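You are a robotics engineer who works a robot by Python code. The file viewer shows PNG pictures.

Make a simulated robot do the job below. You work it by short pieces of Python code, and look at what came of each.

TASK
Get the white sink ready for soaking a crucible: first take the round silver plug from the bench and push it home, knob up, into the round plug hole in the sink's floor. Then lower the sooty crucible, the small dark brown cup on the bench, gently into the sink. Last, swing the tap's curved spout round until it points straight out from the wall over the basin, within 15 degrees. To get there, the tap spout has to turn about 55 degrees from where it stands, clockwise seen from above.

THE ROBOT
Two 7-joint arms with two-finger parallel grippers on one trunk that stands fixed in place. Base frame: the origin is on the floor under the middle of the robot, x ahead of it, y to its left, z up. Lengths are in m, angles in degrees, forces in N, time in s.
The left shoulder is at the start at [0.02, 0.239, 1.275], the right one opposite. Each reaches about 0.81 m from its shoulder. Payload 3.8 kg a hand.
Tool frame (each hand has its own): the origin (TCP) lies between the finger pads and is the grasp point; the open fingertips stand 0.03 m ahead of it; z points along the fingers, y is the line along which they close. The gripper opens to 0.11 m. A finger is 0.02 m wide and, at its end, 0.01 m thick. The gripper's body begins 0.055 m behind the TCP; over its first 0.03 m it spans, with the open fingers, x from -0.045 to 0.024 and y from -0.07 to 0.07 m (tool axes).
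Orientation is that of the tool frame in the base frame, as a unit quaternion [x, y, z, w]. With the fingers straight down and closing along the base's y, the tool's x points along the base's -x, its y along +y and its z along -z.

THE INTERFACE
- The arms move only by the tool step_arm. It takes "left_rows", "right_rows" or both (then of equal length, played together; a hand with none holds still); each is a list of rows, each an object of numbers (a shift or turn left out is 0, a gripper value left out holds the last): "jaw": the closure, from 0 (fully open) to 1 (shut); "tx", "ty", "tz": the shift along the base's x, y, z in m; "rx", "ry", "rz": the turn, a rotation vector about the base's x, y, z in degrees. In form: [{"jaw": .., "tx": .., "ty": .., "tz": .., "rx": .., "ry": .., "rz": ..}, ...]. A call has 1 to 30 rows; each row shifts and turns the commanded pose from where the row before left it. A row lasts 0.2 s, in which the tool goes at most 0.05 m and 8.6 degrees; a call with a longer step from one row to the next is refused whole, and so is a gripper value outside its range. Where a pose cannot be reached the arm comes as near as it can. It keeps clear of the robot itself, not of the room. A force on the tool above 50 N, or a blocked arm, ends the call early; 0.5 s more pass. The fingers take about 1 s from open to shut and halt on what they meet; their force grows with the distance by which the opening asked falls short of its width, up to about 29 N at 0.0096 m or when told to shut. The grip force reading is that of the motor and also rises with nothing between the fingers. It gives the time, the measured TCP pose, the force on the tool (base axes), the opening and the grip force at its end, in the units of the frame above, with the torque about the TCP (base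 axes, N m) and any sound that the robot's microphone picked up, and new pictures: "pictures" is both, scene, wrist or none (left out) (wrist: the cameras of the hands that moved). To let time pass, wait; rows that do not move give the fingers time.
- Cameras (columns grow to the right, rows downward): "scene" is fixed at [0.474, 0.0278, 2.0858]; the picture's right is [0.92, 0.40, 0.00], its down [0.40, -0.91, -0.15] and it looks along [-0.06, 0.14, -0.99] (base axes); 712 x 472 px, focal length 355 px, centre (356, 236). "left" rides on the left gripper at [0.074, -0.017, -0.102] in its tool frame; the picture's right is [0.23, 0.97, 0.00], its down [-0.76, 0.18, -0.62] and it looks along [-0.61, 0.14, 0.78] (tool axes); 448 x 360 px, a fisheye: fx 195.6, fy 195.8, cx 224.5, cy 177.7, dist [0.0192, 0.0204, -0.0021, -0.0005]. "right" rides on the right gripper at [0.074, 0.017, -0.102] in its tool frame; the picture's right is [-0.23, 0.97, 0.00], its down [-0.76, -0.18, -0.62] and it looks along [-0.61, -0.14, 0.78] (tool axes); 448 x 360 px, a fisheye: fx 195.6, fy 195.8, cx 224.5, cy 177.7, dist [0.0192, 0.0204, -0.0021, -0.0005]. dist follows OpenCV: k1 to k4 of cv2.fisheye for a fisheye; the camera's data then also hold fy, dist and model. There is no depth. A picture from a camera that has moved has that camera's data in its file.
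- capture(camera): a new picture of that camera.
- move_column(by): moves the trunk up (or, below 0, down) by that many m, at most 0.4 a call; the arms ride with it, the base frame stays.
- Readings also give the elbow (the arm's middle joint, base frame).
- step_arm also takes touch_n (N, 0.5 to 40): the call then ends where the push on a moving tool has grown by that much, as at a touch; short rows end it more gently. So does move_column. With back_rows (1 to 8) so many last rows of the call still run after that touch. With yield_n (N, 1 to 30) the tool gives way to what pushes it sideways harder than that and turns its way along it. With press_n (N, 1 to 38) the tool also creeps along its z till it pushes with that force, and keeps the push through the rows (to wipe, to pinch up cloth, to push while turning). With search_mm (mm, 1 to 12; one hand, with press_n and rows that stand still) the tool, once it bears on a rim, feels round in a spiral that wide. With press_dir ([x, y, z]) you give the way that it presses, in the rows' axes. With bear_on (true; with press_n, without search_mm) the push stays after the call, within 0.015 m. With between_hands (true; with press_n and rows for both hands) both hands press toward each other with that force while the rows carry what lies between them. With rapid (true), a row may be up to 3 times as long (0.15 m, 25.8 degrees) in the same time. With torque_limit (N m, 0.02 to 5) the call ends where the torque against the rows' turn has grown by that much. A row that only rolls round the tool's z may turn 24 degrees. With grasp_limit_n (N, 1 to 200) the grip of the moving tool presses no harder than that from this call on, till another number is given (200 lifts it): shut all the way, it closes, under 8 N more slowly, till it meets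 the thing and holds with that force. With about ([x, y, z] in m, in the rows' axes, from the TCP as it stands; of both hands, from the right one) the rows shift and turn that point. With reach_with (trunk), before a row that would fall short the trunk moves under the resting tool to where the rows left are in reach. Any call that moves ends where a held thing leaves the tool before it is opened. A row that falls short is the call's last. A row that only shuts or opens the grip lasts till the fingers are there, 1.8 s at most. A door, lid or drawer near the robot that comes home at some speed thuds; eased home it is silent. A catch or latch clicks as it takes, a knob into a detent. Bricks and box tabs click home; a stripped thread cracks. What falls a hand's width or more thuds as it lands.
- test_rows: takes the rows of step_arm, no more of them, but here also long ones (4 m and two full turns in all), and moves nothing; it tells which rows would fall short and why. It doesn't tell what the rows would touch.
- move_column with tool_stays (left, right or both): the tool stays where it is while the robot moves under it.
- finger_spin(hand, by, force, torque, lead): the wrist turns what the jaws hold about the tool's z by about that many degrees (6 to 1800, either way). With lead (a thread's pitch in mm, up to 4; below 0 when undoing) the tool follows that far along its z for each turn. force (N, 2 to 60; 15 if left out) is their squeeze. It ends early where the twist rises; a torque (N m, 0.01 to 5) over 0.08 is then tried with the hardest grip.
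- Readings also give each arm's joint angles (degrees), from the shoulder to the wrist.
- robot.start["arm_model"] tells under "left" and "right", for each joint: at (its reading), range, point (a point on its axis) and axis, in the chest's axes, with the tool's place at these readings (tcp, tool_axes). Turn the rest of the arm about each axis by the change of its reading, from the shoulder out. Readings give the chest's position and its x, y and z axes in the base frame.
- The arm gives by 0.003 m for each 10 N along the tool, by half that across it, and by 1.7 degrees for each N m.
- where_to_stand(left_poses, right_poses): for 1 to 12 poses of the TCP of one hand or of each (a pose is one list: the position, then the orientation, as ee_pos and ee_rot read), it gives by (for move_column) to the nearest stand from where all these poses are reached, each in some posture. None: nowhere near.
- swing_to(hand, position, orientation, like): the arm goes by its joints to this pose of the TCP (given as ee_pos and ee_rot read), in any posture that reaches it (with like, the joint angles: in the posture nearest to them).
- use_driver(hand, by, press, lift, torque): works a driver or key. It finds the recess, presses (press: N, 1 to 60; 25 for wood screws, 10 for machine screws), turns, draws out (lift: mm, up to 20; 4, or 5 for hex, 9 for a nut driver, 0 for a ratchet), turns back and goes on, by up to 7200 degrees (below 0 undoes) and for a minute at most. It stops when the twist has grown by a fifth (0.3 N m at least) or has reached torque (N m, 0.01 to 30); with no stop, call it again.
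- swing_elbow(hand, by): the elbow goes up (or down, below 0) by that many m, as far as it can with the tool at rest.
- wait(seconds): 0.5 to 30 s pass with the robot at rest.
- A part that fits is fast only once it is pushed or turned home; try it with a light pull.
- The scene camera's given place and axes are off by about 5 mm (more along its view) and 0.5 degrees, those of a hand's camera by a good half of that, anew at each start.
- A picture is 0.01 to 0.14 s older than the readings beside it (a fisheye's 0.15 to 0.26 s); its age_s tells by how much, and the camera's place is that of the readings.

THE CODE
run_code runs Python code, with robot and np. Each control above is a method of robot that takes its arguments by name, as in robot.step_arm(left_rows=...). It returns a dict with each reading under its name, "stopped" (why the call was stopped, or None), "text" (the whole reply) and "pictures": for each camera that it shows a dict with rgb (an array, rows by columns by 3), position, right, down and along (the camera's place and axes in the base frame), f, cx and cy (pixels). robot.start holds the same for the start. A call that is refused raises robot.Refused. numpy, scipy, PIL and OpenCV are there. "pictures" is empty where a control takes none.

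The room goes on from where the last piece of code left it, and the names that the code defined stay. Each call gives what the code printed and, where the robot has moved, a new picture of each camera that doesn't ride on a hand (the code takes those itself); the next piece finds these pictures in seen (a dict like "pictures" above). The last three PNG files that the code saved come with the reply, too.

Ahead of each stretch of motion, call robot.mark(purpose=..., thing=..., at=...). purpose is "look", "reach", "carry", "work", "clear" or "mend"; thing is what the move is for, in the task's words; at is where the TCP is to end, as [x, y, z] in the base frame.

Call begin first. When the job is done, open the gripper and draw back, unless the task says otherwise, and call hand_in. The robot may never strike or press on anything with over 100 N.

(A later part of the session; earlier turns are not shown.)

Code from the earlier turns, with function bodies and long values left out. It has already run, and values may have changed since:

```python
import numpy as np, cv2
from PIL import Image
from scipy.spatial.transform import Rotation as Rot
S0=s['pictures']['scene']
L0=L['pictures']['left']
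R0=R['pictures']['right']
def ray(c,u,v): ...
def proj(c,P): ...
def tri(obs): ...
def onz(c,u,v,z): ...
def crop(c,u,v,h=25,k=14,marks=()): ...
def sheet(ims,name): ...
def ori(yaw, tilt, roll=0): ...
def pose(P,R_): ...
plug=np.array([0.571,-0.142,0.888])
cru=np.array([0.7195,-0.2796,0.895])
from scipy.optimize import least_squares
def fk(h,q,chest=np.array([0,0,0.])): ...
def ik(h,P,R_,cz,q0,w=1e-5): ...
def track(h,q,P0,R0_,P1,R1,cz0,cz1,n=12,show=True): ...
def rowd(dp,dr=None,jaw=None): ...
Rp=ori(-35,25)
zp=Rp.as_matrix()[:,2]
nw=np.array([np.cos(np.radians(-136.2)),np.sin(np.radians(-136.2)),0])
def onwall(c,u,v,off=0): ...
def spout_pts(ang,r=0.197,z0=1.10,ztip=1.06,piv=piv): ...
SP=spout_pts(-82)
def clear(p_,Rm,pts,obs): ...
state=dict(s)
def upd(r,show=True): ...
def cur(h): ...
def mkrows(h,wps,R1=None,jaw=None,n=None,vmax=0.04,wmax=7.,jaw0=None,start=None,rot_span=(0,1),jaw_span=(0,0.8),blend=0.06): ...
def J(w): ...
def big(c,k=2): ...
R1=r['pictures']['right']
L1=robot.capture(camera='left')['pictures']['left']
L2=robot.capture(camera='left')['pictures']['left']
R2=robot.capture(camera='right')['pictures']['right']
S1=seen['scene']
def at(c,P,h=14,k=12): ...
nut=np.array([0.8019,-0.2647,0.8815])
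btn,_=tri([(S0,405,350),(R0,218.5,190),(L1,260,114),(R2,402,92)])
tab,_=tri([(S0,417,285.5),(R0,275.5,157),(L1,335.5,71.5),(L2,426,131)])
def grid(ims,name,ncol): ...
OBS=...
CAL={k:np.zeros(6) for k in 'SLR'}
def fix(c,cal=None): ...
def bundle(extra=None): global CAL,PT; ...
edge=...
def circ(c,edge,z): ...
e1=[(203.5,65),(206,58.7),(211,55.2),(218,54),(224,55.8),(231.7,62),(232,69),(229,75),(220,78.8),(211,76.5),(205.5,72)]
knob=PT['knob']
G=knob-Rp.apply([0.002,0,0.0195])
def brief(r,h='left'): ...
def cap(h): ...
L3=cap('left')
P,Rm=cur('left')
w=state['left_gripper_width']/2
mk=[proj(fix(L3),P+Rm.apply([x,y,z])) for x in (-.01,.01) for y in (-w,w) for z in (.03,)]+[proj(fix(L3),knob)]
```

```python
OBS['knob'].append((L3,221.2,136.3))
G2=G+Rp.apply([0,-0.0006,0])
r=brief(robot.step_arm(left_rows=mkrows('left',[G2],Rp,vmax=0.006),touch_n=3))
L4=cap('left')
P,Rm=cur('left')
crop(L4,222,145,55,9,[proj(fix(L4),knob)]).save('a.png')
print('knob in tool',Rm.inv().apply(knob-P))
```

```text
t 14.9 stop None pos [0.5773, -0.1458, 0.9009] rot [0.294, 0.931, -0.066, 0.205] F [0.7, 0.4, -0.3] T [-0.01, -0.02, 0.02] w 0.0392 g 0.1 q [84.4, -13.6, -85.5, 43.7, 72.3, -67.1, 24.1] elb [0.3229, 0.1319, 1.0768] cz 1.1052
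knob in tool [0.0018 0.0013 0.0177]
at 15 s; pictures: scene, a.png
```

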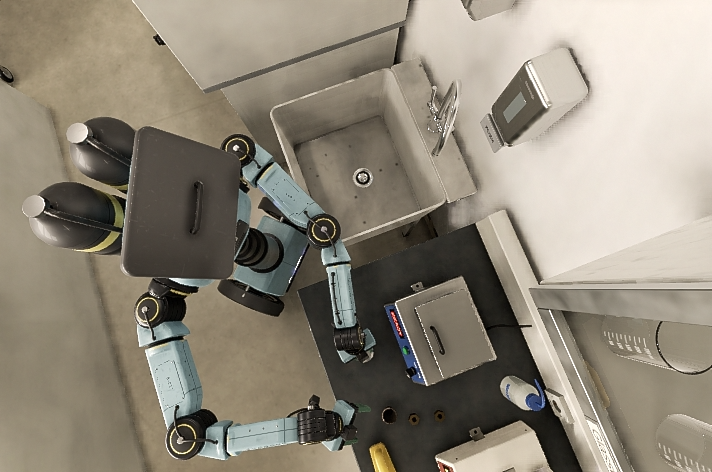

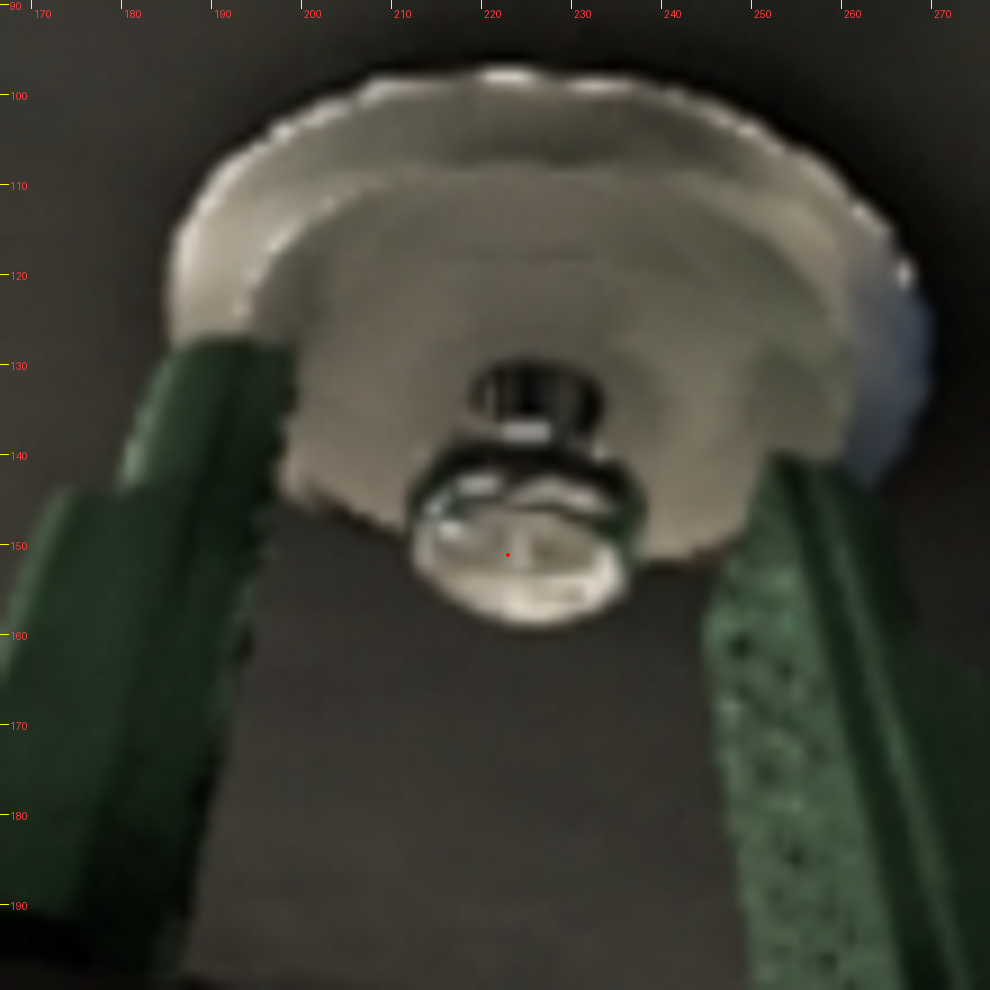

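```python
OBS['knob'].append((L4,225,148.7))
r=brief(robot.step_arm(left_rows=[rowd(Rp.apply([0,0.001,0]),jaw=J(0.026)),{'jaw':1.0}]))
L5=cap('left'); crop(L5,222,145,55,9).save('a.png')
bundle()
Pg,Rg=cur('left'); knob=PT['knob']; drain=PT['drain']
kt=Rg.inv().apply(knob-Pg); print('knob in tool',kt)
q=np.array(state['left_joint angles'])
for yaw in (-35,0,20,44):
    Rd=ori(yaw,25); Pd=drain+[0,0,0.03]-Rd.apply([kt[0],0,kt[2]])
    print(yaw,Pd)
    q2=track('left',q,Pg,Rg,np.r_[Pd[:2],0.98],Rd,1.105,1.105)
    q2=track('left',q2,np.r_[Pd[:2],0.98],Rd,Pd,Rd,1.105,1.105)
    print(robot.test_rows(left_rows=mkrows('left',[Pg+[-0.02,0.015,0.08],np.r_[Pd[:2],0.98],Pd],Rd,rot_span=(0.05,0.65),vmax=0.048,blend=0.12))['text'])
```

```text
t 15.9 stop None pos [0.5768, -0.1459, 0.9023] rot [0.298, 0.93, -0.067, 0.205] F [0.0, -1.3, 0.3] T [-0.01, 0.03, 0.0] w 0.0191 g 29.2 q [84.4, -13.6, -85.2, 43.3, 72.6, -67.0, 23.1] elb [0.3229, 0.1319, 1.0768] cz 1.1052
S [-0.5335  0.0423 -1.1261] [-0.0017  0.0005  0.0054]
L [-0.0975  0.4307 -0.1206] [ 0.0012  0.0016 -0.001 ]
R [-0.049  -0.0734 -0.35  ] [0.0004 0.0021 0.002 ]
nut [ 0.8169 -0.271   0.8723] sd [0.0025 0.0021 0.0026] res [0.4, 0.4, 0.2, 0.4, 0.1, 0.2, 0.6]
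tab [0.6596 0.1238 0.8663] sd [0.0023 0.0023 0.0028] res [0.2, 0.4, 0.3, 0.1]
btn [ 0.693  -0.0818  0.9369] sd [0.0019 0.002  0.0025] res [0.2, 0.1, 0.2, 0.1, 0.3, 0.1]
cru [ 0.7344 -0.2864  0.899 ] sd [0.0025 0.0021 0.0027] res [0.1, 0.2, 0.3, 0.3, 0.3]
knob [ 0.5834 -0.1484  0.882 ] sd [0.0024 0.002  0.0029] res [0.4, 0.3, 0.2, 0.2, 0.7, 0.4, 1.7]
drain [0.2987 0.4864 0.5538] sd [0.003  0.0038 0.0095] res [0.2, 0.1, 0.1]
s1 [0.356  0.5505 0.5535] sd [0.0032 0.0044 0.0095] res [0.1, 0.1, 0.1]
s2 [0.3072 0.3932 0.5539] sd [0.0029 0.003  0.0086] res [0.1, 0.2, 0.1]
tip [0.521  0.4898 1.0664] sd [0.0031 0.003  0.0031] res [0.3, 0.3, 0.3]
collar [0.4927 0.6803 0.9346] sd [0.0038 0.0052 0.0066] res [0.3, 0.7, 1.3]
s3 [0.4576 0.7026 0.8621] sd [0.0035 0.0052 0.0061] res [0.3, 0.3, 0.4]
knob in tool [0.0023 0.0019 0.0212]
-35 [0.293  0.4904 0.604 ]
[ 89. 111. -80. 119. 106. -75. -27.] 0.0 elbow [-0.0687  0.5501  1.1117] wrist [0.2272 0.5364 1.1522]
[  48.   79. -109.   87.  132.  -10.  -69.] 0.0 elbow [0.0815 0.5493 1.037 ] wrist [0.2273 0.5363 0.7762]
every row is in reach
0 [0.2918 0.4864 0.604 ]
[ 90. 113. -80. 130.  89. -74.  18.] 0.0 elbow [-0.0782  0.5473  1.1098] wrist [0.2115 0.4864 1.1522]
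[  55.   78. -120.   97.    5.  -18.   91.] 0.0 elbow [0.0872 0.549  1.0409] wrist [0.2115 0.4865 0.7762]
every row is in reach
20 [0.2922 0.4841 0.604 ]
[ 90. 110. -80. 134.  80. -80.  45.] 0.0 elbow [-0.0636  0.5515  1.1096] wrist [0.2167 0.4566 1.1522]
[  58.   76. -122.  101.    8.  -31.  109.] 0.0 elbow [0.0997 0.5451 1.0368] wrist [0.2168 0.4567 0.7762]
every row is in reach
44 [0.2937 0.4816 0.604 ]
[ 90. 104. -80. 136.  73. -91.  75.] 0.0 elbow [-0.0286  0.5589  1.1099] wrist [0.2359 0.4259 1.1522]
[  55.   73. -117.  102.   18.  -45.  123.] 0.0 elbow [0.1127 0.5384 1.0244] wrist [0.2359 0.426  0.7762]
every row is in reach
at 16 s; pictures: scene, a.png
```

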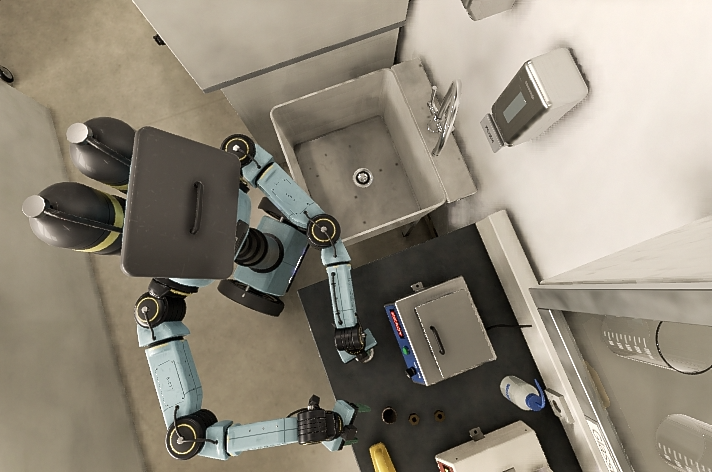

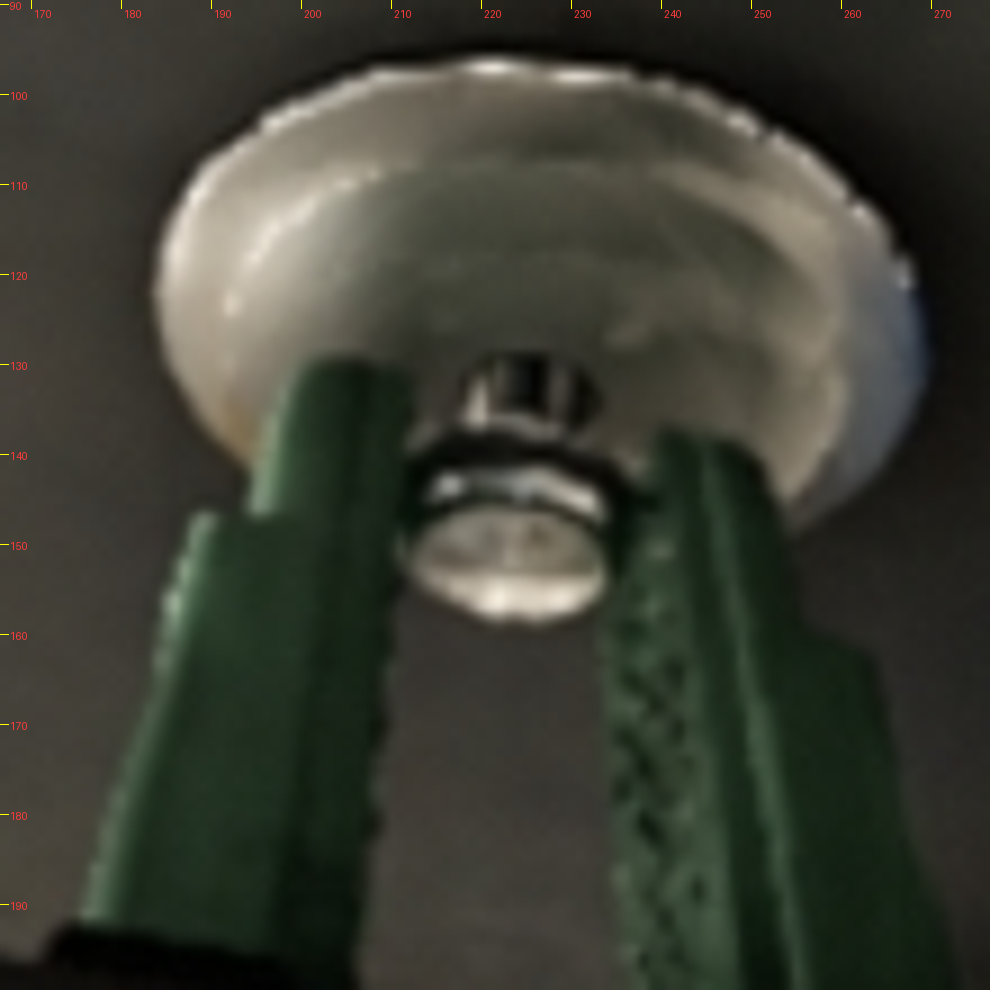

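```python
Sf=fix(S0)
C=[onz(Sf,u,v,0.862) for u,v in ((268,107),(322,249),(446,200),(390,66))]; print(np.array(C))
print('deck back',onz(Sf,477,191,0.862),onz(Sf,419,57.5,0.862))
print('floor',[onz(Sf,u,v,0.554) for u,v in ((293,145),(329,245),(420,208),(380,115))])
print('bench',[onz(Sf,u,v,0.853) for u,v in ((299,290),(358,470),(475,223))])
lat=np.array([nw[1],-nw[0],0]); 
cb=onz(Sf,272,165,0.0); print('cab foot',cb,cb@lat,[ (z,round(onz(Sf,205,90,z)@lat,3)) for z in (0.8,0.9,1.0,1.1)])
RIM=np.concatenate([[C[i]+(C[(i+1)%4]-C[i])*t+[0,0,dz] for t in np.linspace(0,1,40) for dz in (0,-0.1,-0.2)] for i in range(4)])
def sim(h,rows,q=None,start=None,cz=None,every=2):
    P,R_=start or cur(h); q=np.array(state[h+'_joint angles']) if q is None else q; cz=cz or state['chest position'][2]
    for i,w in enumerate(rows):
        P=P+[w.get(k,0) for k in('tx','ty','tz')]; R_=Rot.from_rotvec([w.get(k,0) for k in('rx','ry','rz')],degrees=True)*R_
        q,e,pts=ik(h,P,R_,cz,q)
        if i%every==0 or i==len(rows)-1: print(i,np.round(P,3),np.round(q),round(e,3),'elb',np.round(pts[3],2),'rim',round(clear(P,R_.as_matrix(),pts,RIM),3),'tap',round(clear(P,R_.as_matrix(),pts,SP),3))
    return q,(P,R_)
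Rd=ori(30,25); kt0=np.array([0.0023,0,0.0212])
Pd=drain+[0,0,0.11]-Rd.apply(kt0)
rows=mkrows('left',[Pg+[-0.012,0.01,0.085],[0.41,0.25,0.985],[0.325,0.44,0.80],Pd],Rd,rot_span=(0.1,0.9),vmax=0.045,blend=0.08)
print(len(rows)); sim('left',rows); print(robot.test_rows(left_rows=rows)['text'])
```

```text
[[-0.0903  0.4902  0.862 ]
 [ 0.3141  0.1015  0.862 ]
 [ 0.6359  0.4409  0.862 ]
 [ 0.2487  0.827   0.862 ]]
deck back [0.7229 0.5171 0.862 ] [0.3332 0.9044 0.862 ]
floor [array([-0.0478,  0.4911,  0.554 ]), array([0.2941, 0.1486, 0.554 ]), array([0.5872, 0.4641, 0.554 ]), array([0.2494, 0.7872, 0.554 ])]
bench [array([ 0.3023, -0.0578,  0.853 ]), array([ 0.7219, -0.4886,  0.853 ]), array([0.7616, 0.4101, 0.853 ])]
cab foot [-0.2961  0.4908  0.    ] 0.5592232138796448 [(0.8, np.float64(0.599)), (0.9, np.float64(0.529)), (1.0, np.float64(0.458)), (1.1, np.float64(0.387))]
23
0 [ 0.575 -0.145  0.913] [ 85. -13. -85.  45.  73. -68.  24.] 0.0 elb [0.33 0.14 1.08] rim 0.156 tap 0.34
2 [ 0.566 -0.133  0.965] [ 90.  -9. -83.  53.  75. -73.  27.] 0.0 elb [0.33 0.16 1.11] rim 0.183 tap 0.317
4 [ 0.533 -0.056  0.987] [ 91.   8. -82.  80.  73. -79.  43.] 0.0 elb [0.34 0.25 1.12] rim 0.195 tap 0.234
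6 [0.5   0.025 0.986] [ 91.  22. -82.  99.  72. -84.  55.] 0.0 elb [0.33 0.33 1.12] rim 0.153 tap 0.186
8 [0.467 0.107 0.986] [ 91.  36. -81. 114.  72. -87.  63.] 0.0 elb [0.3  0.41 1.11] rim 0.109 tap 0.178
10 [0.434 0.189 0.985] [ 91.  51. -80. 125.  73. -89.  68.] 0.0 elb [0.25 0.47 1.11] rim 0.079 tap 0.202
12 [0.402 0.267 0.961] [ 88.  66. -81. 133.  70. -87.  69.] 0.0 elb [0.18 0.52 1.1 ] rim 0.055 tap 0.182
14 [0.374 0.33  0.907] [ 81.  79. -86. 136.  62. -79.  72.] 0.0 elb [0.11 0.55 1.09] rim 0.04 tap 0.176
16 [0.347 0.39  0.848] [ 74.  88. -92. 135.  51. -69.  75.] 0.0 elb [0.06 0.56 1.09] rim 0.09 tap 0.174
18 [0.321 0.442 0.782] [  67.   92. -100.  129.   41.  -59.   84.] 0.0 elb [0.04 0.56 1.09] rim 0.096 tap 0.212
20 [0.301 0.472 0.714] [  60.   89. -106.  120.   29.  -48.   93.] 0.0 elb [0.05 0.56 1.08] rim 0.102 tap 0.245
22 [0.293 0.483 0.684] [  57.   87. -109.  116.   24.  -44.   97.] 0.0 elb [0.05 0.56 1.07] rim 0.104 tap 0.247
every row is in reach
at 16 s; pictures: scene
```

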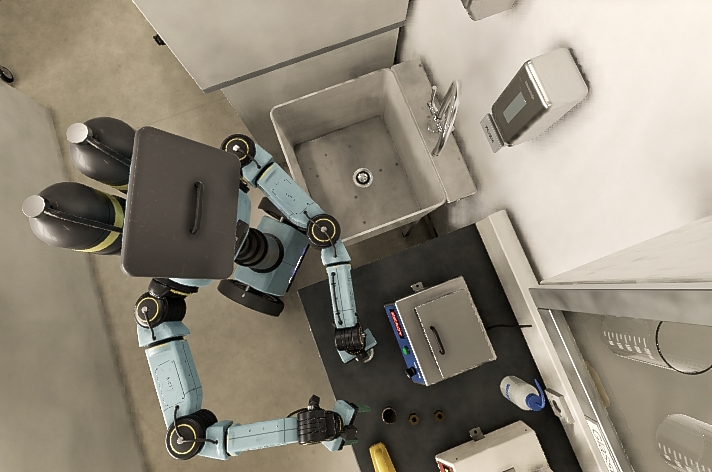

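```python
Rd=ori(25,25)
Pend=drain+[0,0,0.02]-Rd.apply(kt0)
robot.mark(purpose='carry',thing='round silver plug',at=[float(x) for x in Pend])
rows=mkrows('left',[Pg+[-0.012,0.01,0.085],[0.46,0.0,0.995],[0.41,0.29,0.995],[0.33,0.43,0.83],[0.305,0.465,0.75]],Rd,rot_span=(0.1,0.95),vmax=0.045,blend=0.08)
print(len(rows),robot.test_rows(left_rows=rows)['text'])
r=brief(robot.step_arm(left_rows=rows))
L6=cap('left'); big(L6).save('left.png')
u,v=proj(fix(L6),drain); crop(L6,u,v,50,10,[(u,v)]).save('a.png')
```

```text
22 every row is in reach
t 20.7 stop None pos [0.307, 0.4681, 0.7506] rot [-0.213, 0.952, 0.046, 0.213] F [-0.1, -0.6, 0.1] T [-0.01, 0.0, 0.02] w 0.0191 g 28.7 q [61.7, 93.3, -102.1, 124.6, 35.4, -49.0, 82.3] elb [0.0279, 0.5619, 1.0966] cz 1.1062
at 21 s; pictures: scene, left.png, a.png
```

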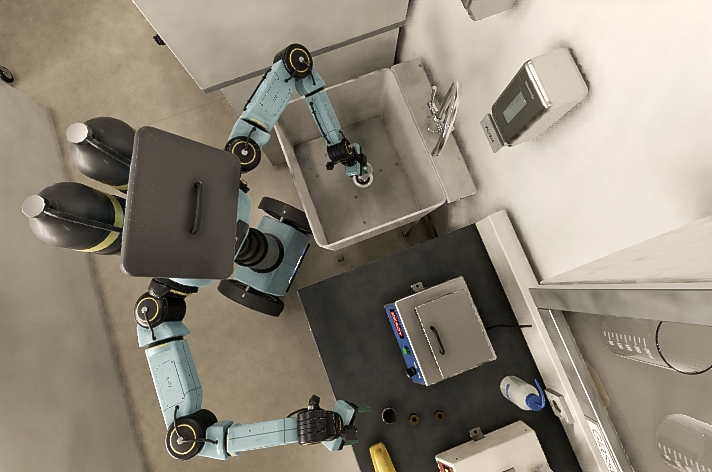

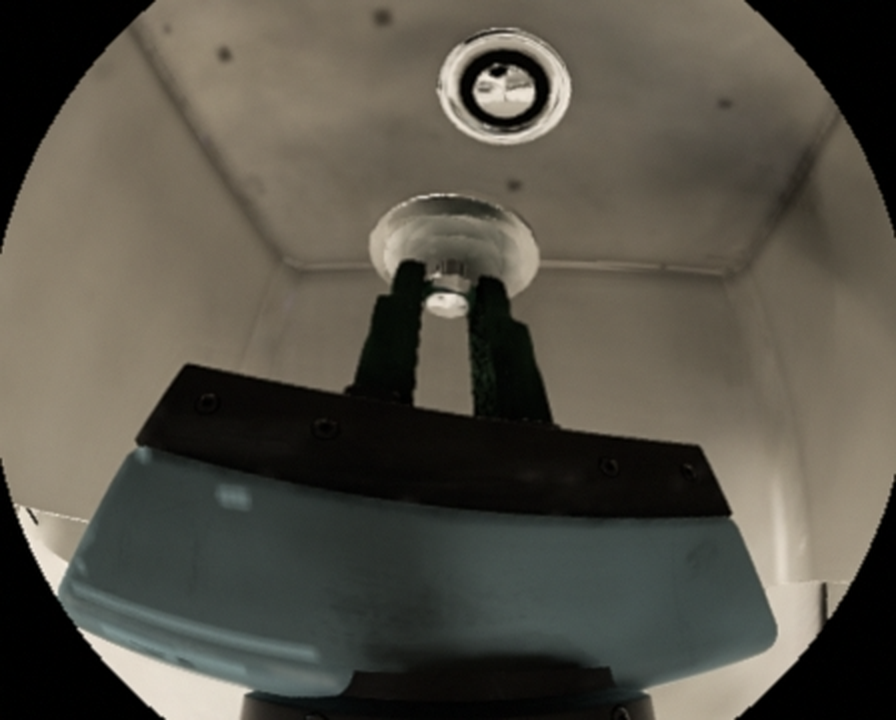

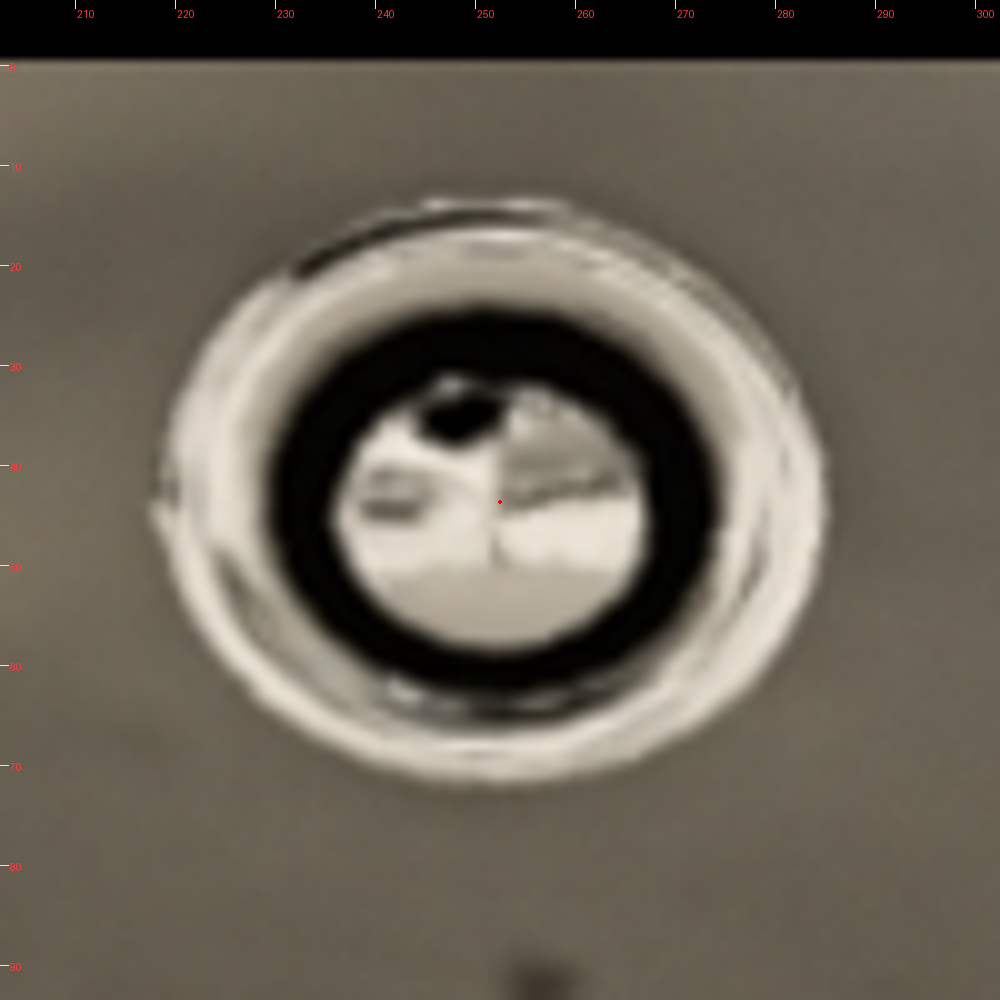

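```python
from scipy.ndimage import map_coordinates
def ring_edge(c,Cc,z,r0,r1,sign,angs=np.arange(0,360,10)):
    g=c['rgb'].astype(float).mean(2); cf=fix(c); out=[]
    for a in angs:
        rr=np.linspace(r0,r1,60)
        uv=np.array([proj(cf,[Cc[0]+x*np.cos(np.radians(a)),Cc[1]+x*np.sin(np.radians(a)),z]) for x in rr])
        val=map_coordinates(g,[uv[:,1],uv[:,0]],order=3)
        d=sign*np.gradient(val); i=np.argmax(d)
        if 1<i<58: out.append(uv[i])
    return out
def circ(c,edge,z):
    Q=np.array([onz(c,u,v,z)[:2] for u,v in edge])
    r_=least_squares(lambda x:np.linalg.norm(Q-x[:2],axis=1)-x[2],np.r_[Q.mean(0),0.03],loss='cauchy',f_scale=0.0005); return r_.x,round(float(np.median(abs(r_.fun))),5)
e6=ring_edge(L6,drain,0.554,0.025,0.034,1)
o6=[(218,44),(220.5,32),(227,23.3),(236,17),(250,13.2),(262,15),(274,22),(282,33),(285.2,44),(282,56),(274,65),(262,70.7),(251,72),(238,69),(228,62.7),(221,53.5)]
for z in (0.548,0.554,0.56): print(z,circ(fix(L6),e6,z),circ(fix(L6),o6,z))
cc=circ(fix(L6),e6,0.554)[0]; uv=proj(fix(L6),[cc[0],cc[1],0.554]); print(uv)
OBS['drain'].append((L6,*uv)); OBS['s1'].append((L6,256.6,92.3)); OBS['s2'].append((L6,190.8,8.3))
bundle(); drain=PT['drain']
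r=brief(robot.step_arm(left_rows=mkrows('left',[drain+[0,0,0.08]-Rd.apply(kt0)],Rd,vmax=0.03)))
L7=cap('left')
u,v=proj(fix(L7),drain); crop(L7,u,v+25,70,7,[(u,v)]).save('a.png')
```

```text
0.548 (array([0.3027, 0.4885, 0.0308]), 0.00033) (array([0.3028, 0.4888, 0.0456]), 0.00019)
0.554 (array([0.3007, 0.4866, 0.0301]), 0.00032) (array([0.3008, 0.487 , 0.0446]), 0.00018)
0.56 (array([0.2987, 0.4848, 0.0294]), 0.00032) (array([0.2988, 0.4851, 0.0436]), 0.00018)
[251.5805  44.7987]
S [-0.5151  0.0987 -1.0758] [-0.0016  0.0001  0.0045]
L [-0.1757  0.4285 -0.0841] [ 0.0021  0.0022 -0.0017]
R [-0.0603 -0.0551 -0.3061] [0.0011 0.0029 0.002 ]
nut [ 0.8174 -0.2702  0.8733] sd [0.0023 0.0018 0.0024] res [0.4, 0.4, 0.3, 0.2, 0.1, 0.3, 0.6]
tab [0.6603 0.1249 0.8672] sd [0.0018 0.002  0.0028] res [0.3, 0.5, 0.2, 0.1]
btn [ 0.6935 -0.081   0.938 ] sd [0.0015 0.0018 0.0023] res [0.2, 0.1, 0.2, 0.1, 0.2, 0.1]
cru [ 0.7349 -0.2856  0.8999] sd [0.0022 0.0019 0.0025] res [0.1, 0.2, 0.3, 0.4, 0.3]
knob [ 0.5841 -0.1477  0.8826] sd [0.002  0.0019 0.0029] res [0.4, 0.4, 0.2, 0.3, 0.7, 0.4, 1.7]
drain [0.3    0.4874 0.5552] sd [0.002  0.0027 0.0052] res [0.2, 0.2, 0.1, 0.0]
s1 [0.3573 0.5522 0.5528] sd [0.0022 0.0029 0.0038] res [0.1, 0.1, 0.0, 0.1]
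s2 [0.3087 0.3956 0.5529] sd [0.0019 0.0016 0.0041] res [0.2, 0.1, 0.2, 0.1]
tip [0.5223 0.4911 1.0668] sd [0.0024 0.0028 0.0031] res [0.2, 0.3, 0.2]
collar [0.4941 0.682  0.935 ] sd [0.0031 0.005  0.0065] res [0.3, 0.7, 1.3]
s3 [0.459  0.7046 0.8621] sd [0.0028 0.0049 0.0058] res [0.3, 0.3, 0.4]
t 22.3 stop None pos [0.2921, 0.4834, 0.6544] rot [-0.213, 0.952, 0.047, 0.213] F [0.1, 0.8, 0.3] T [-0.02, -0.01, -0.02] w 0.0191 g 29.6 q [51.8, 83.6, -107.7, 110.6, 18.3, -38.3, 98.5] elb [0.0631, 0.5566, 1.0615] cz 1.1062
at 22 s; pictures: scene, a.png
```

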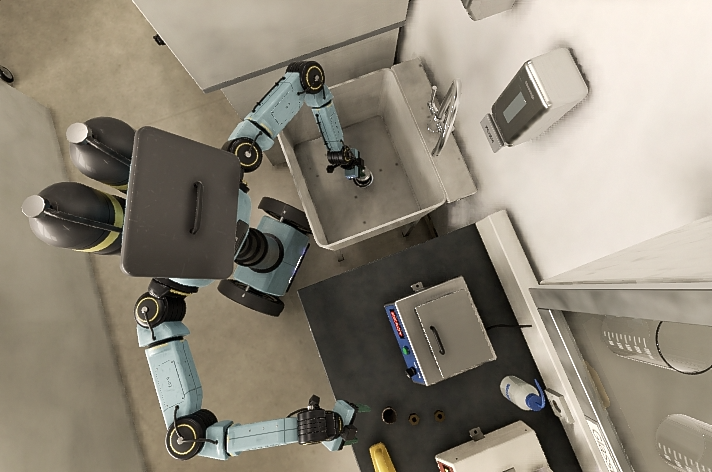

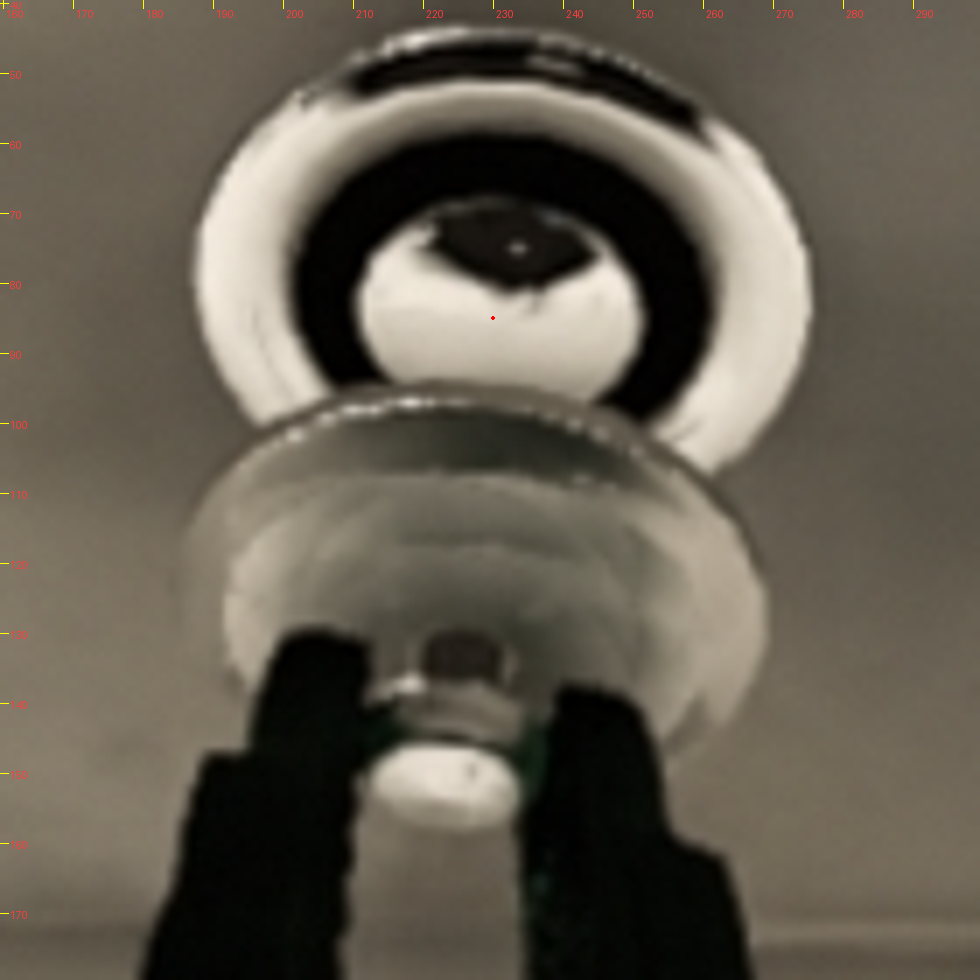

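```python
e7=ring_edge(L7,drain,0.555,0.025,0.035,1,np.arange(100,311,8))
o7=[(196,99.5),(190,90),(187.3,79),(189.5,68),(196,58.7),(207,50),(218,44.3),(226,43.2),(240,45.3),(252,51),(264,58.5),(271.5,69),(275.4,81),(273,94),(266,104)]
for z in (0.550,0.553,0.556,0.559): print(z,'L7',circ(fix(L7),e7,z),circ(fix(L7),o7,z),'\n     L6',circ(fix(L6),e6,z),circ(fix(L6),o6,z))
p5=[(183.7,122),(186,113.5),(192,106.5),(200,101),(210,97.5),(222,96),(232,96.8),(243,99.8),(253,105),(262,112),(268,121),(269.5,130),(266.5,139),(259,146.5),(193,140),(186.5,132)]
for z in (0.860,0.863,0.866,0.869): print(z,'L5',circ(fix(L5),p5,z),'L2',circ(fix(L2),edge,z),'L1',circ(fix(L1),e1,z))
P,Rm=cur('left')
for z in (0.863,0.866):
    c5=circ(fix(L5),p5,z)[0]; dt=Rg.inv().apply(np.r_[c5[:2],z]-Pg); print('disc in tool',dt,'now',P+Rm.apply(dt))
crop(L7,228,110,70,7,p5+e7).save('a.png')
```

```text
0.55 L7 (array([0.3024, 0.4901, 0.0312]), 0.00014) (array([0.3025, 0.4901, 0.0452]), 0.00021) 
     L6 (array([0.3018, 0.489 , 0.0307]), 0.00033) (array([0.3019, 0.4894, 0.0455]), 0.00019)
0.553 L7 (array([0.3005, 0.4889, 0.0307]), 0.00014) (array([0.3006, 0.4889, 0.0444]), 0.00021) 
     L6 (array([0.3008, 0.4881, 0.0303]), 0.00033) (array([0.3009, 0.4884, 0.0449]), 0.00019)
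0.556 L7 (array([0.2987, 0.4877, 0.0301]), 0.00013) (array([0.2988, 0.4877, 0.0436]), 0.0002) 
     L6 (array([0.2998, 0.4872, 0.03  ]), 0.00032) (array([0.2998, 0.4875, 0.0444]), 0.00018)
0.559 L7 (array([0.2968, 0.4865, 0.0296]), 0.00013) (array([0.2969, 0.4865, 0.0427]), 0.0002) 
     L6 (array([0.2988, 0.4862, 0.0297]), 0.00032) (array([0.2988, 0.4865, 0.0439]), 0.00018)
0.86 L5 (array([ 0.5893, -0.1498,  0.0354]), 0.00017) L2 (array([ 0.5873, -0.1502,  0.0354]), 0.00037) L1 (array([ 0.5851, -0.1479,  0.0353]), 0.00016)
0.863 L5 (array([ 0.5862, -0.1482,  0.0344]), 0.00017) L2 (array([ 0.5847, -0.1488,  0.0348]), 0.00036) L1 (array([ 0.5836, -0.1469,  0.035 ]), 0.00016)
0.866 L5 (array([ 0.5832, -0.1466,  0.0334]), 0.00016) L2 (array([ 0.5821, -0.1474,  0.0342]), 0.00035) L1 (array([ 0.582 , -0.1458,  0.0348]), 0.00015)
0.869 L5 (array([ 0.5801, -0.145 ,  0.0324]), 0.00016) L2 (array([ 0.5795, -0.146 ,  0.0335]), 0.00035) L1 (array([ 0.5805, -0.1448,  0.0345]), 0.00015)
disc in tool [0.0084 0.0037 0.0394] now [0.2989 0.4907 0.6152]
disc in tool [0.0102 0.0032 0.0353] now [0.296  0.4887 0.6181]
at 22 s; pictures: a.png
```

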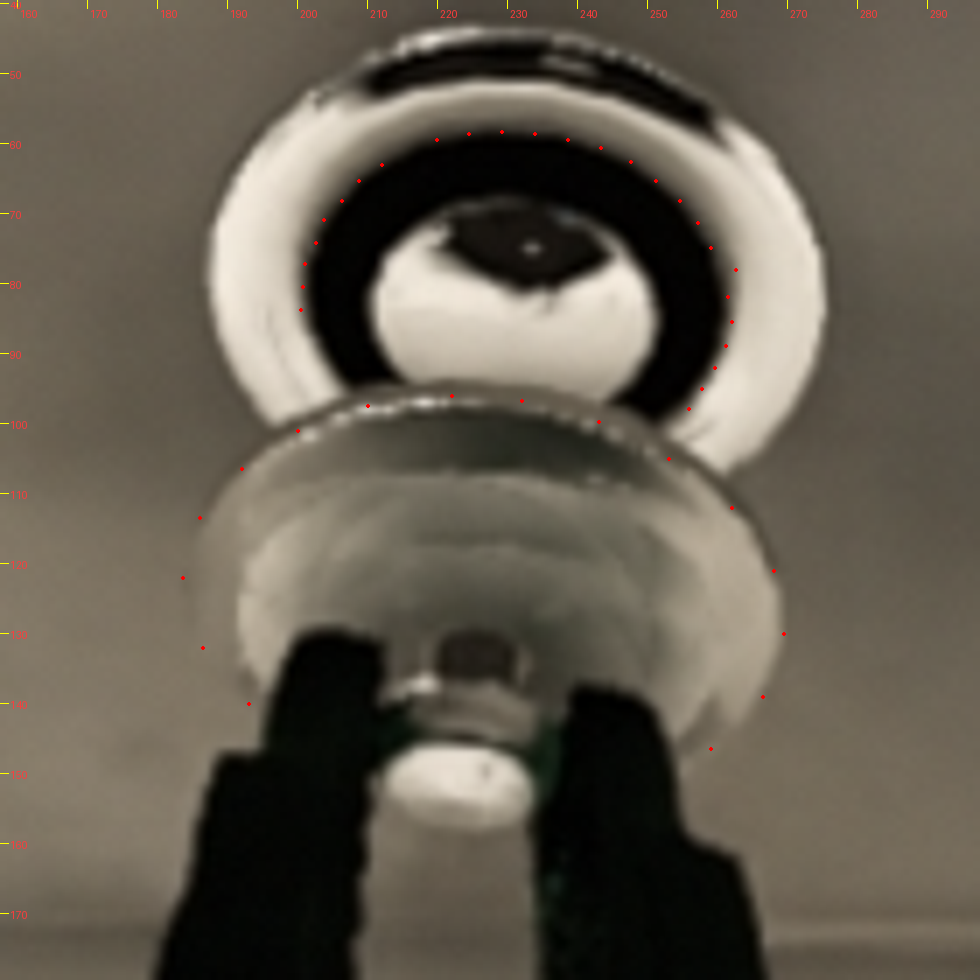

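```python
P,Rm=cur('left'); T=P+[0.0012,-0.002,0]
rows=mkrows('left',[T+[0,0,-0.035]],Rd,vmax=0.018)
r=brief(robot.step_arm(left_rows=rows))
L8=cap('left')
P,Rm=cur('left')
rows=[rowd([T[0]-P[0],T[1]-P[1],-0.004])]+[rowd([0,0,-0.003])]*10
r=brief(robot.step_arm(left_rows=rows,touch_n=3))
L9=cap('left')
def ringmarks(c,Cc,rad): return [proj(fix(c),np.array(Cc)+[rad*np.cos(a),rad*np.sin(a),0]) for a in np.linspace(0,2*np.pi,36)]
D=np.array([0.3011,0.4893,0.552])
sheet([crop(c,226,122,62,6,ringmarks(c,D,0.0448)) for c in (L8,L9)],'a.png')
```

```text
t 23.2 stop None pos [0.2941, 0.4822, 0.6196] rot [-0.21, 0.954, 0.045, 0.209] F [-0.4, 0.4, -1.4] T [0.02, 0.04, 0.03] w 0.0191 g 29.2 q [48.1, 78.2, -107.8, 104.2, 14.5, -35.9, 103.1] elb [0.0811, 0.5485, 1.0381] cz 1.1062
t 25.8 stop stopped in row 10 (left hand): the force on the tool changed by as much as was asked; the commanded pose now lies on the row's line, as far along as the tool got pos [0.2916, 0.4802, 0.5931] rot [-0.209, 0.954, 0.045, 0.21] F [0.4, 0.2, 0.6] T [0.0, 0.0, 0.01] w 0.0191 g 28.9 q [44.5, 74.5, -107.0, 99.3, 10.7, -34.3, 107.4] elb [0.0913, 0.5395, 1.0194] cz 1.1062
  >> stopped in row 10 (left hand): the force on the tool changed by as much as was asked; the commanded pose now lies on the row's line, as far along as the tool got
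at 26 s; pictures: scene, a.png
```

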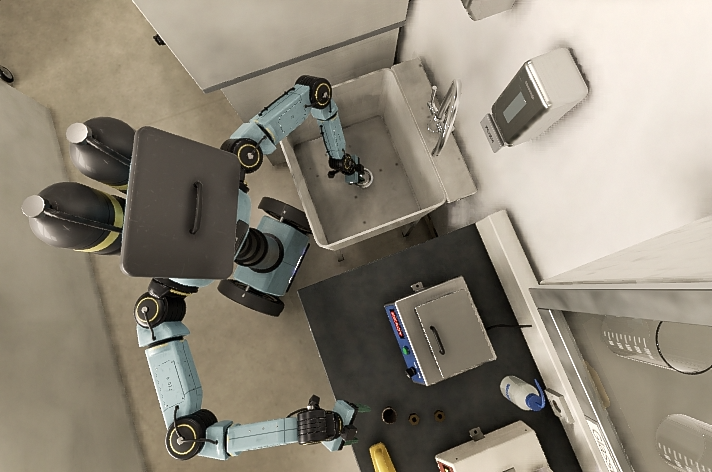

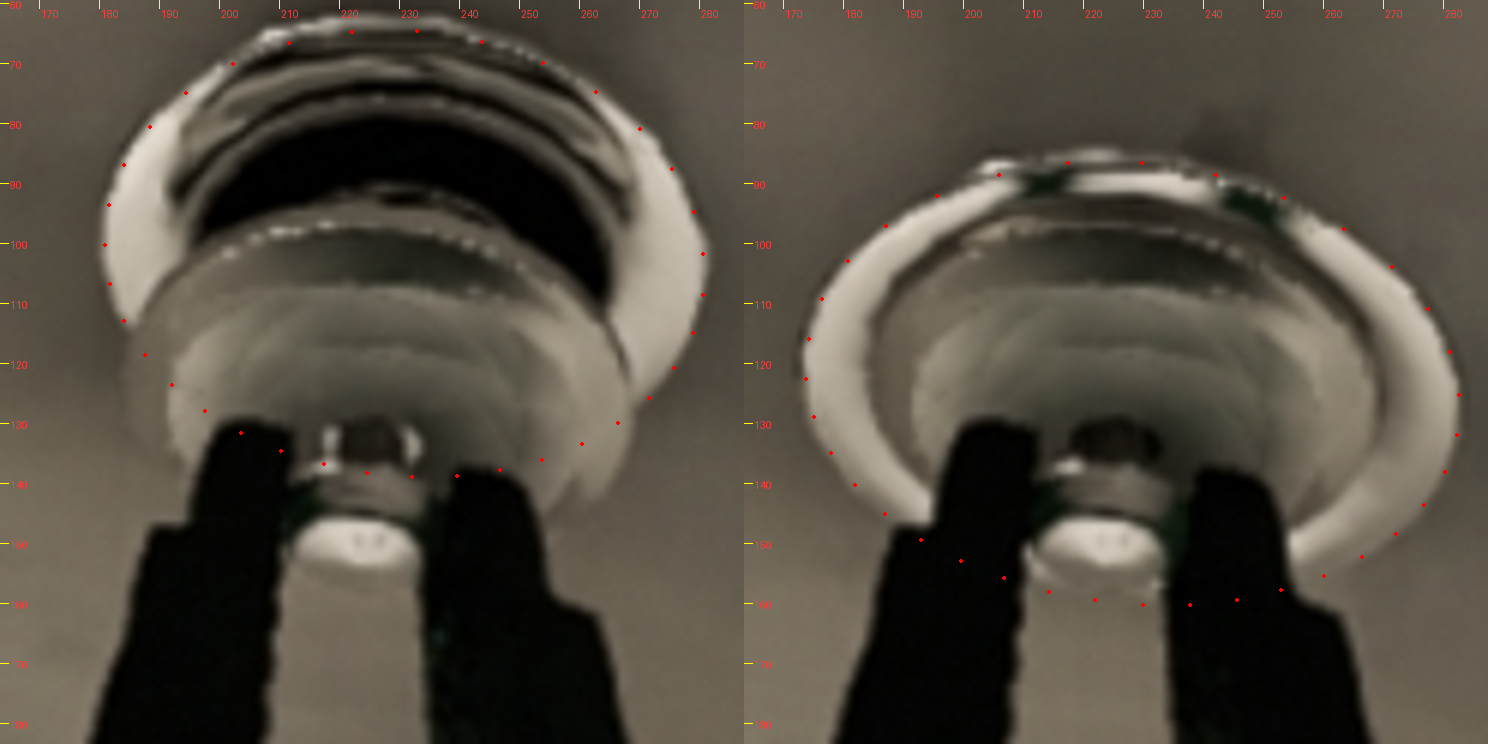

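```python
L9=cap('left')
o9=ring_edge(L9,D,0.551,0.041,0.049,-1,np.r_[np.arange(75,160,6),np.arange(245,345,6)])+[(205,86),(222,84)]
o8=ring_edge(L8,D,0.551,0.041,0.049,-1,np.r_[np.arange(110,160,6),np.arange(245,320,6)])+[(208,64.5),(226,61.5)]
for z in (0.548,0.55,0.552): print(z,circ(fix(L9),o9,z),circ(fix(L8),o8,z),circ(fix(L7),o7,z),circ(fix(L6),o6,z))
P,Rm=cur('left')
for z in (0.860,0.862,0.864):
    c5=circ(fix(L5),p5,z)[0]; dt=Rg.inv().apply(np.r_[c5[:2],z]-Pg); print('disc now',P+Rm.apply(dt),c5[2])
crop(L9,226,122,62,8,o9+p5).save('a.png')
cr=PT['cru']
def gam(c,g=0.55):
    o=dict(c); o['rgb']=(255*(c['rgb']/255.)**g).astype(np.uint8); return o
def cupmarks(c,cr,zb,rt=0.0255,rb=0.017): return ringmarks(c,cr,rt)+ringmarks(c,[cr[0],cr[1],zb],rb)
sheet([crop(gam(R2),246,95,30,10,cupmarks(R2,cr,0.855)),crop(gam(L2),195,190,30,10,cupmarks(L2,cr,0.855))],'b.png')
```

```text
0.548 (array([0.3057, 0.4921, 0.0466]), 0.00012) (array([0.304 , 0.4908, 0.0461]), 0.00017) (array([0.3037, 0.4909, 0.0457]), 0.00022) (array([0.3025, 0.49  , 0.0458]), 0.00019)
0.55 (array([0.3037, 0.4908, 0.0457]), 0.00012) (array([0.3024, 0.4898, 0.0454]), 0.00017) (array([0.3025, 0.4901, 0.0452]), 0.00021) (array([0.3019, 0.4894, 0.0455]), 0.00019)
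0.552 (array([0.3018, 0.4895, 0.0449]), 0.00012) (array([0.3009, 0.4888, 0.0447]), 0.00017) (array([0.3013, 0.4893, 0.0446]), 0.00021) (array([0.3012, 0.4887, 0.0451]), 0.00019)
disc now [0.3011 0.4891 0.5508] 0.035374095560239585
disc now [0.2991 0.4879 0.5528] 0.034710601721770706
disc now [0.2972 0.4866 0.5548] 0.034047159900538505
at 26 s; pictures: a.png, b.png
```

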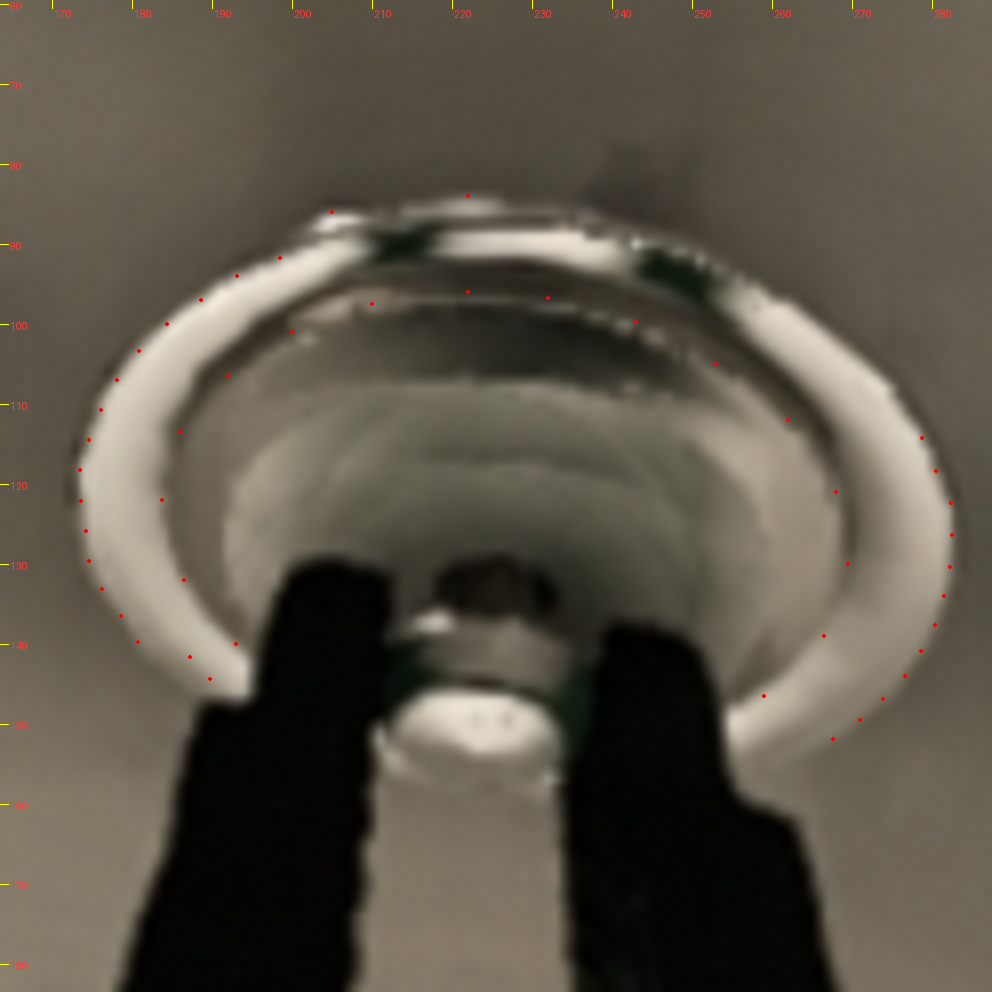

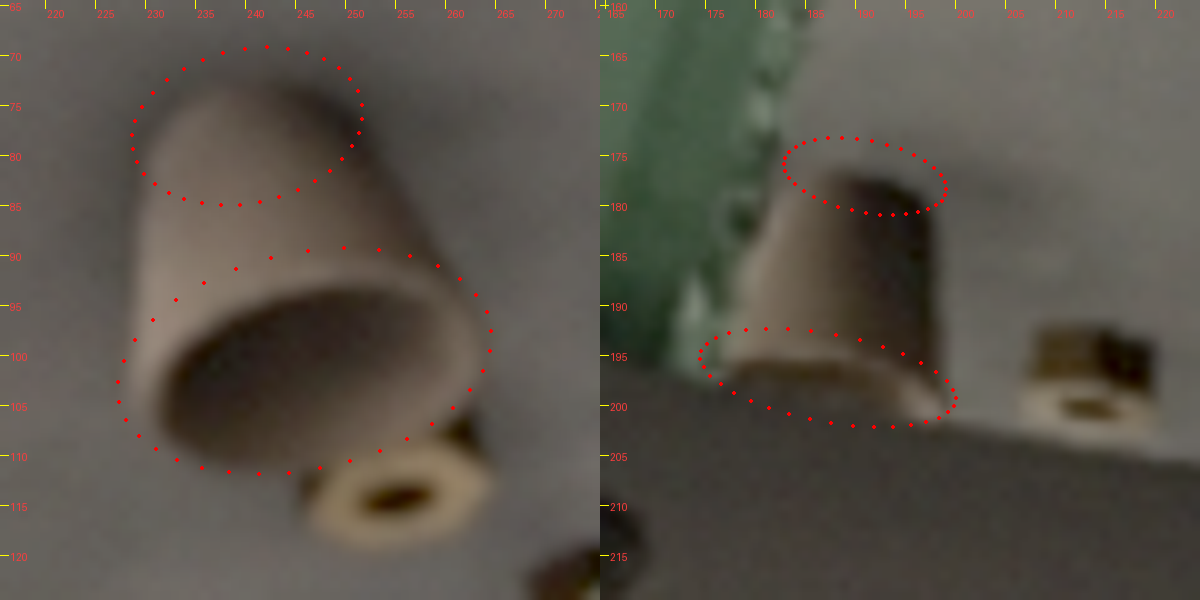

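```python
P,Rm=cur('left')
robot.mark(purpose='work',thing='round silver plug',at=[float(P[0]+0.0025),float(P[1]+0.0015),float(P[2]-0.004)])
r=brief(robot.step_arm(left_rows=[rowd([0.0022,0.0014,0])]))
r=brief(robot.step_arm(left_rows=[rowd([0,0,0])]*6,press_n=20,press_dir=[0,0,-1]))
L10=cap('left'); crop(L10,226,122,62,8,p5).save('a.png')
```

```text
t 26.2 stop None pos [0.2954, 0.4824, 0.5943] rot [-0.211, 0.954, 0.045, 0.208] F [-0.5, 0.4, 0.4] T [0.03, 0.04, -0.01] w 0.0191 g 28.7 q [44.9, 74.5, -107.0, 99.0, 11.5, -33.9, 106.7] elb [0.0931, 0.5394, 1.0203] cz 1.1062
t 27.6 stop None pos [0.2947, 0.4827, 0.59] rot [-0.209, 0.953, 0.046, 0.214] F [-3.2, -0.1, 19.9] T [0.04, -0.05, -0.06] w 0.0191 g 29.1 q [43.8, 74.0, -106.4, 98.1, 9.9, -33.8, 108.0] elb [0.0939, 0.5403, 1.0155] cz 1.1057
at 28 s; pictures: scene, a.png
```

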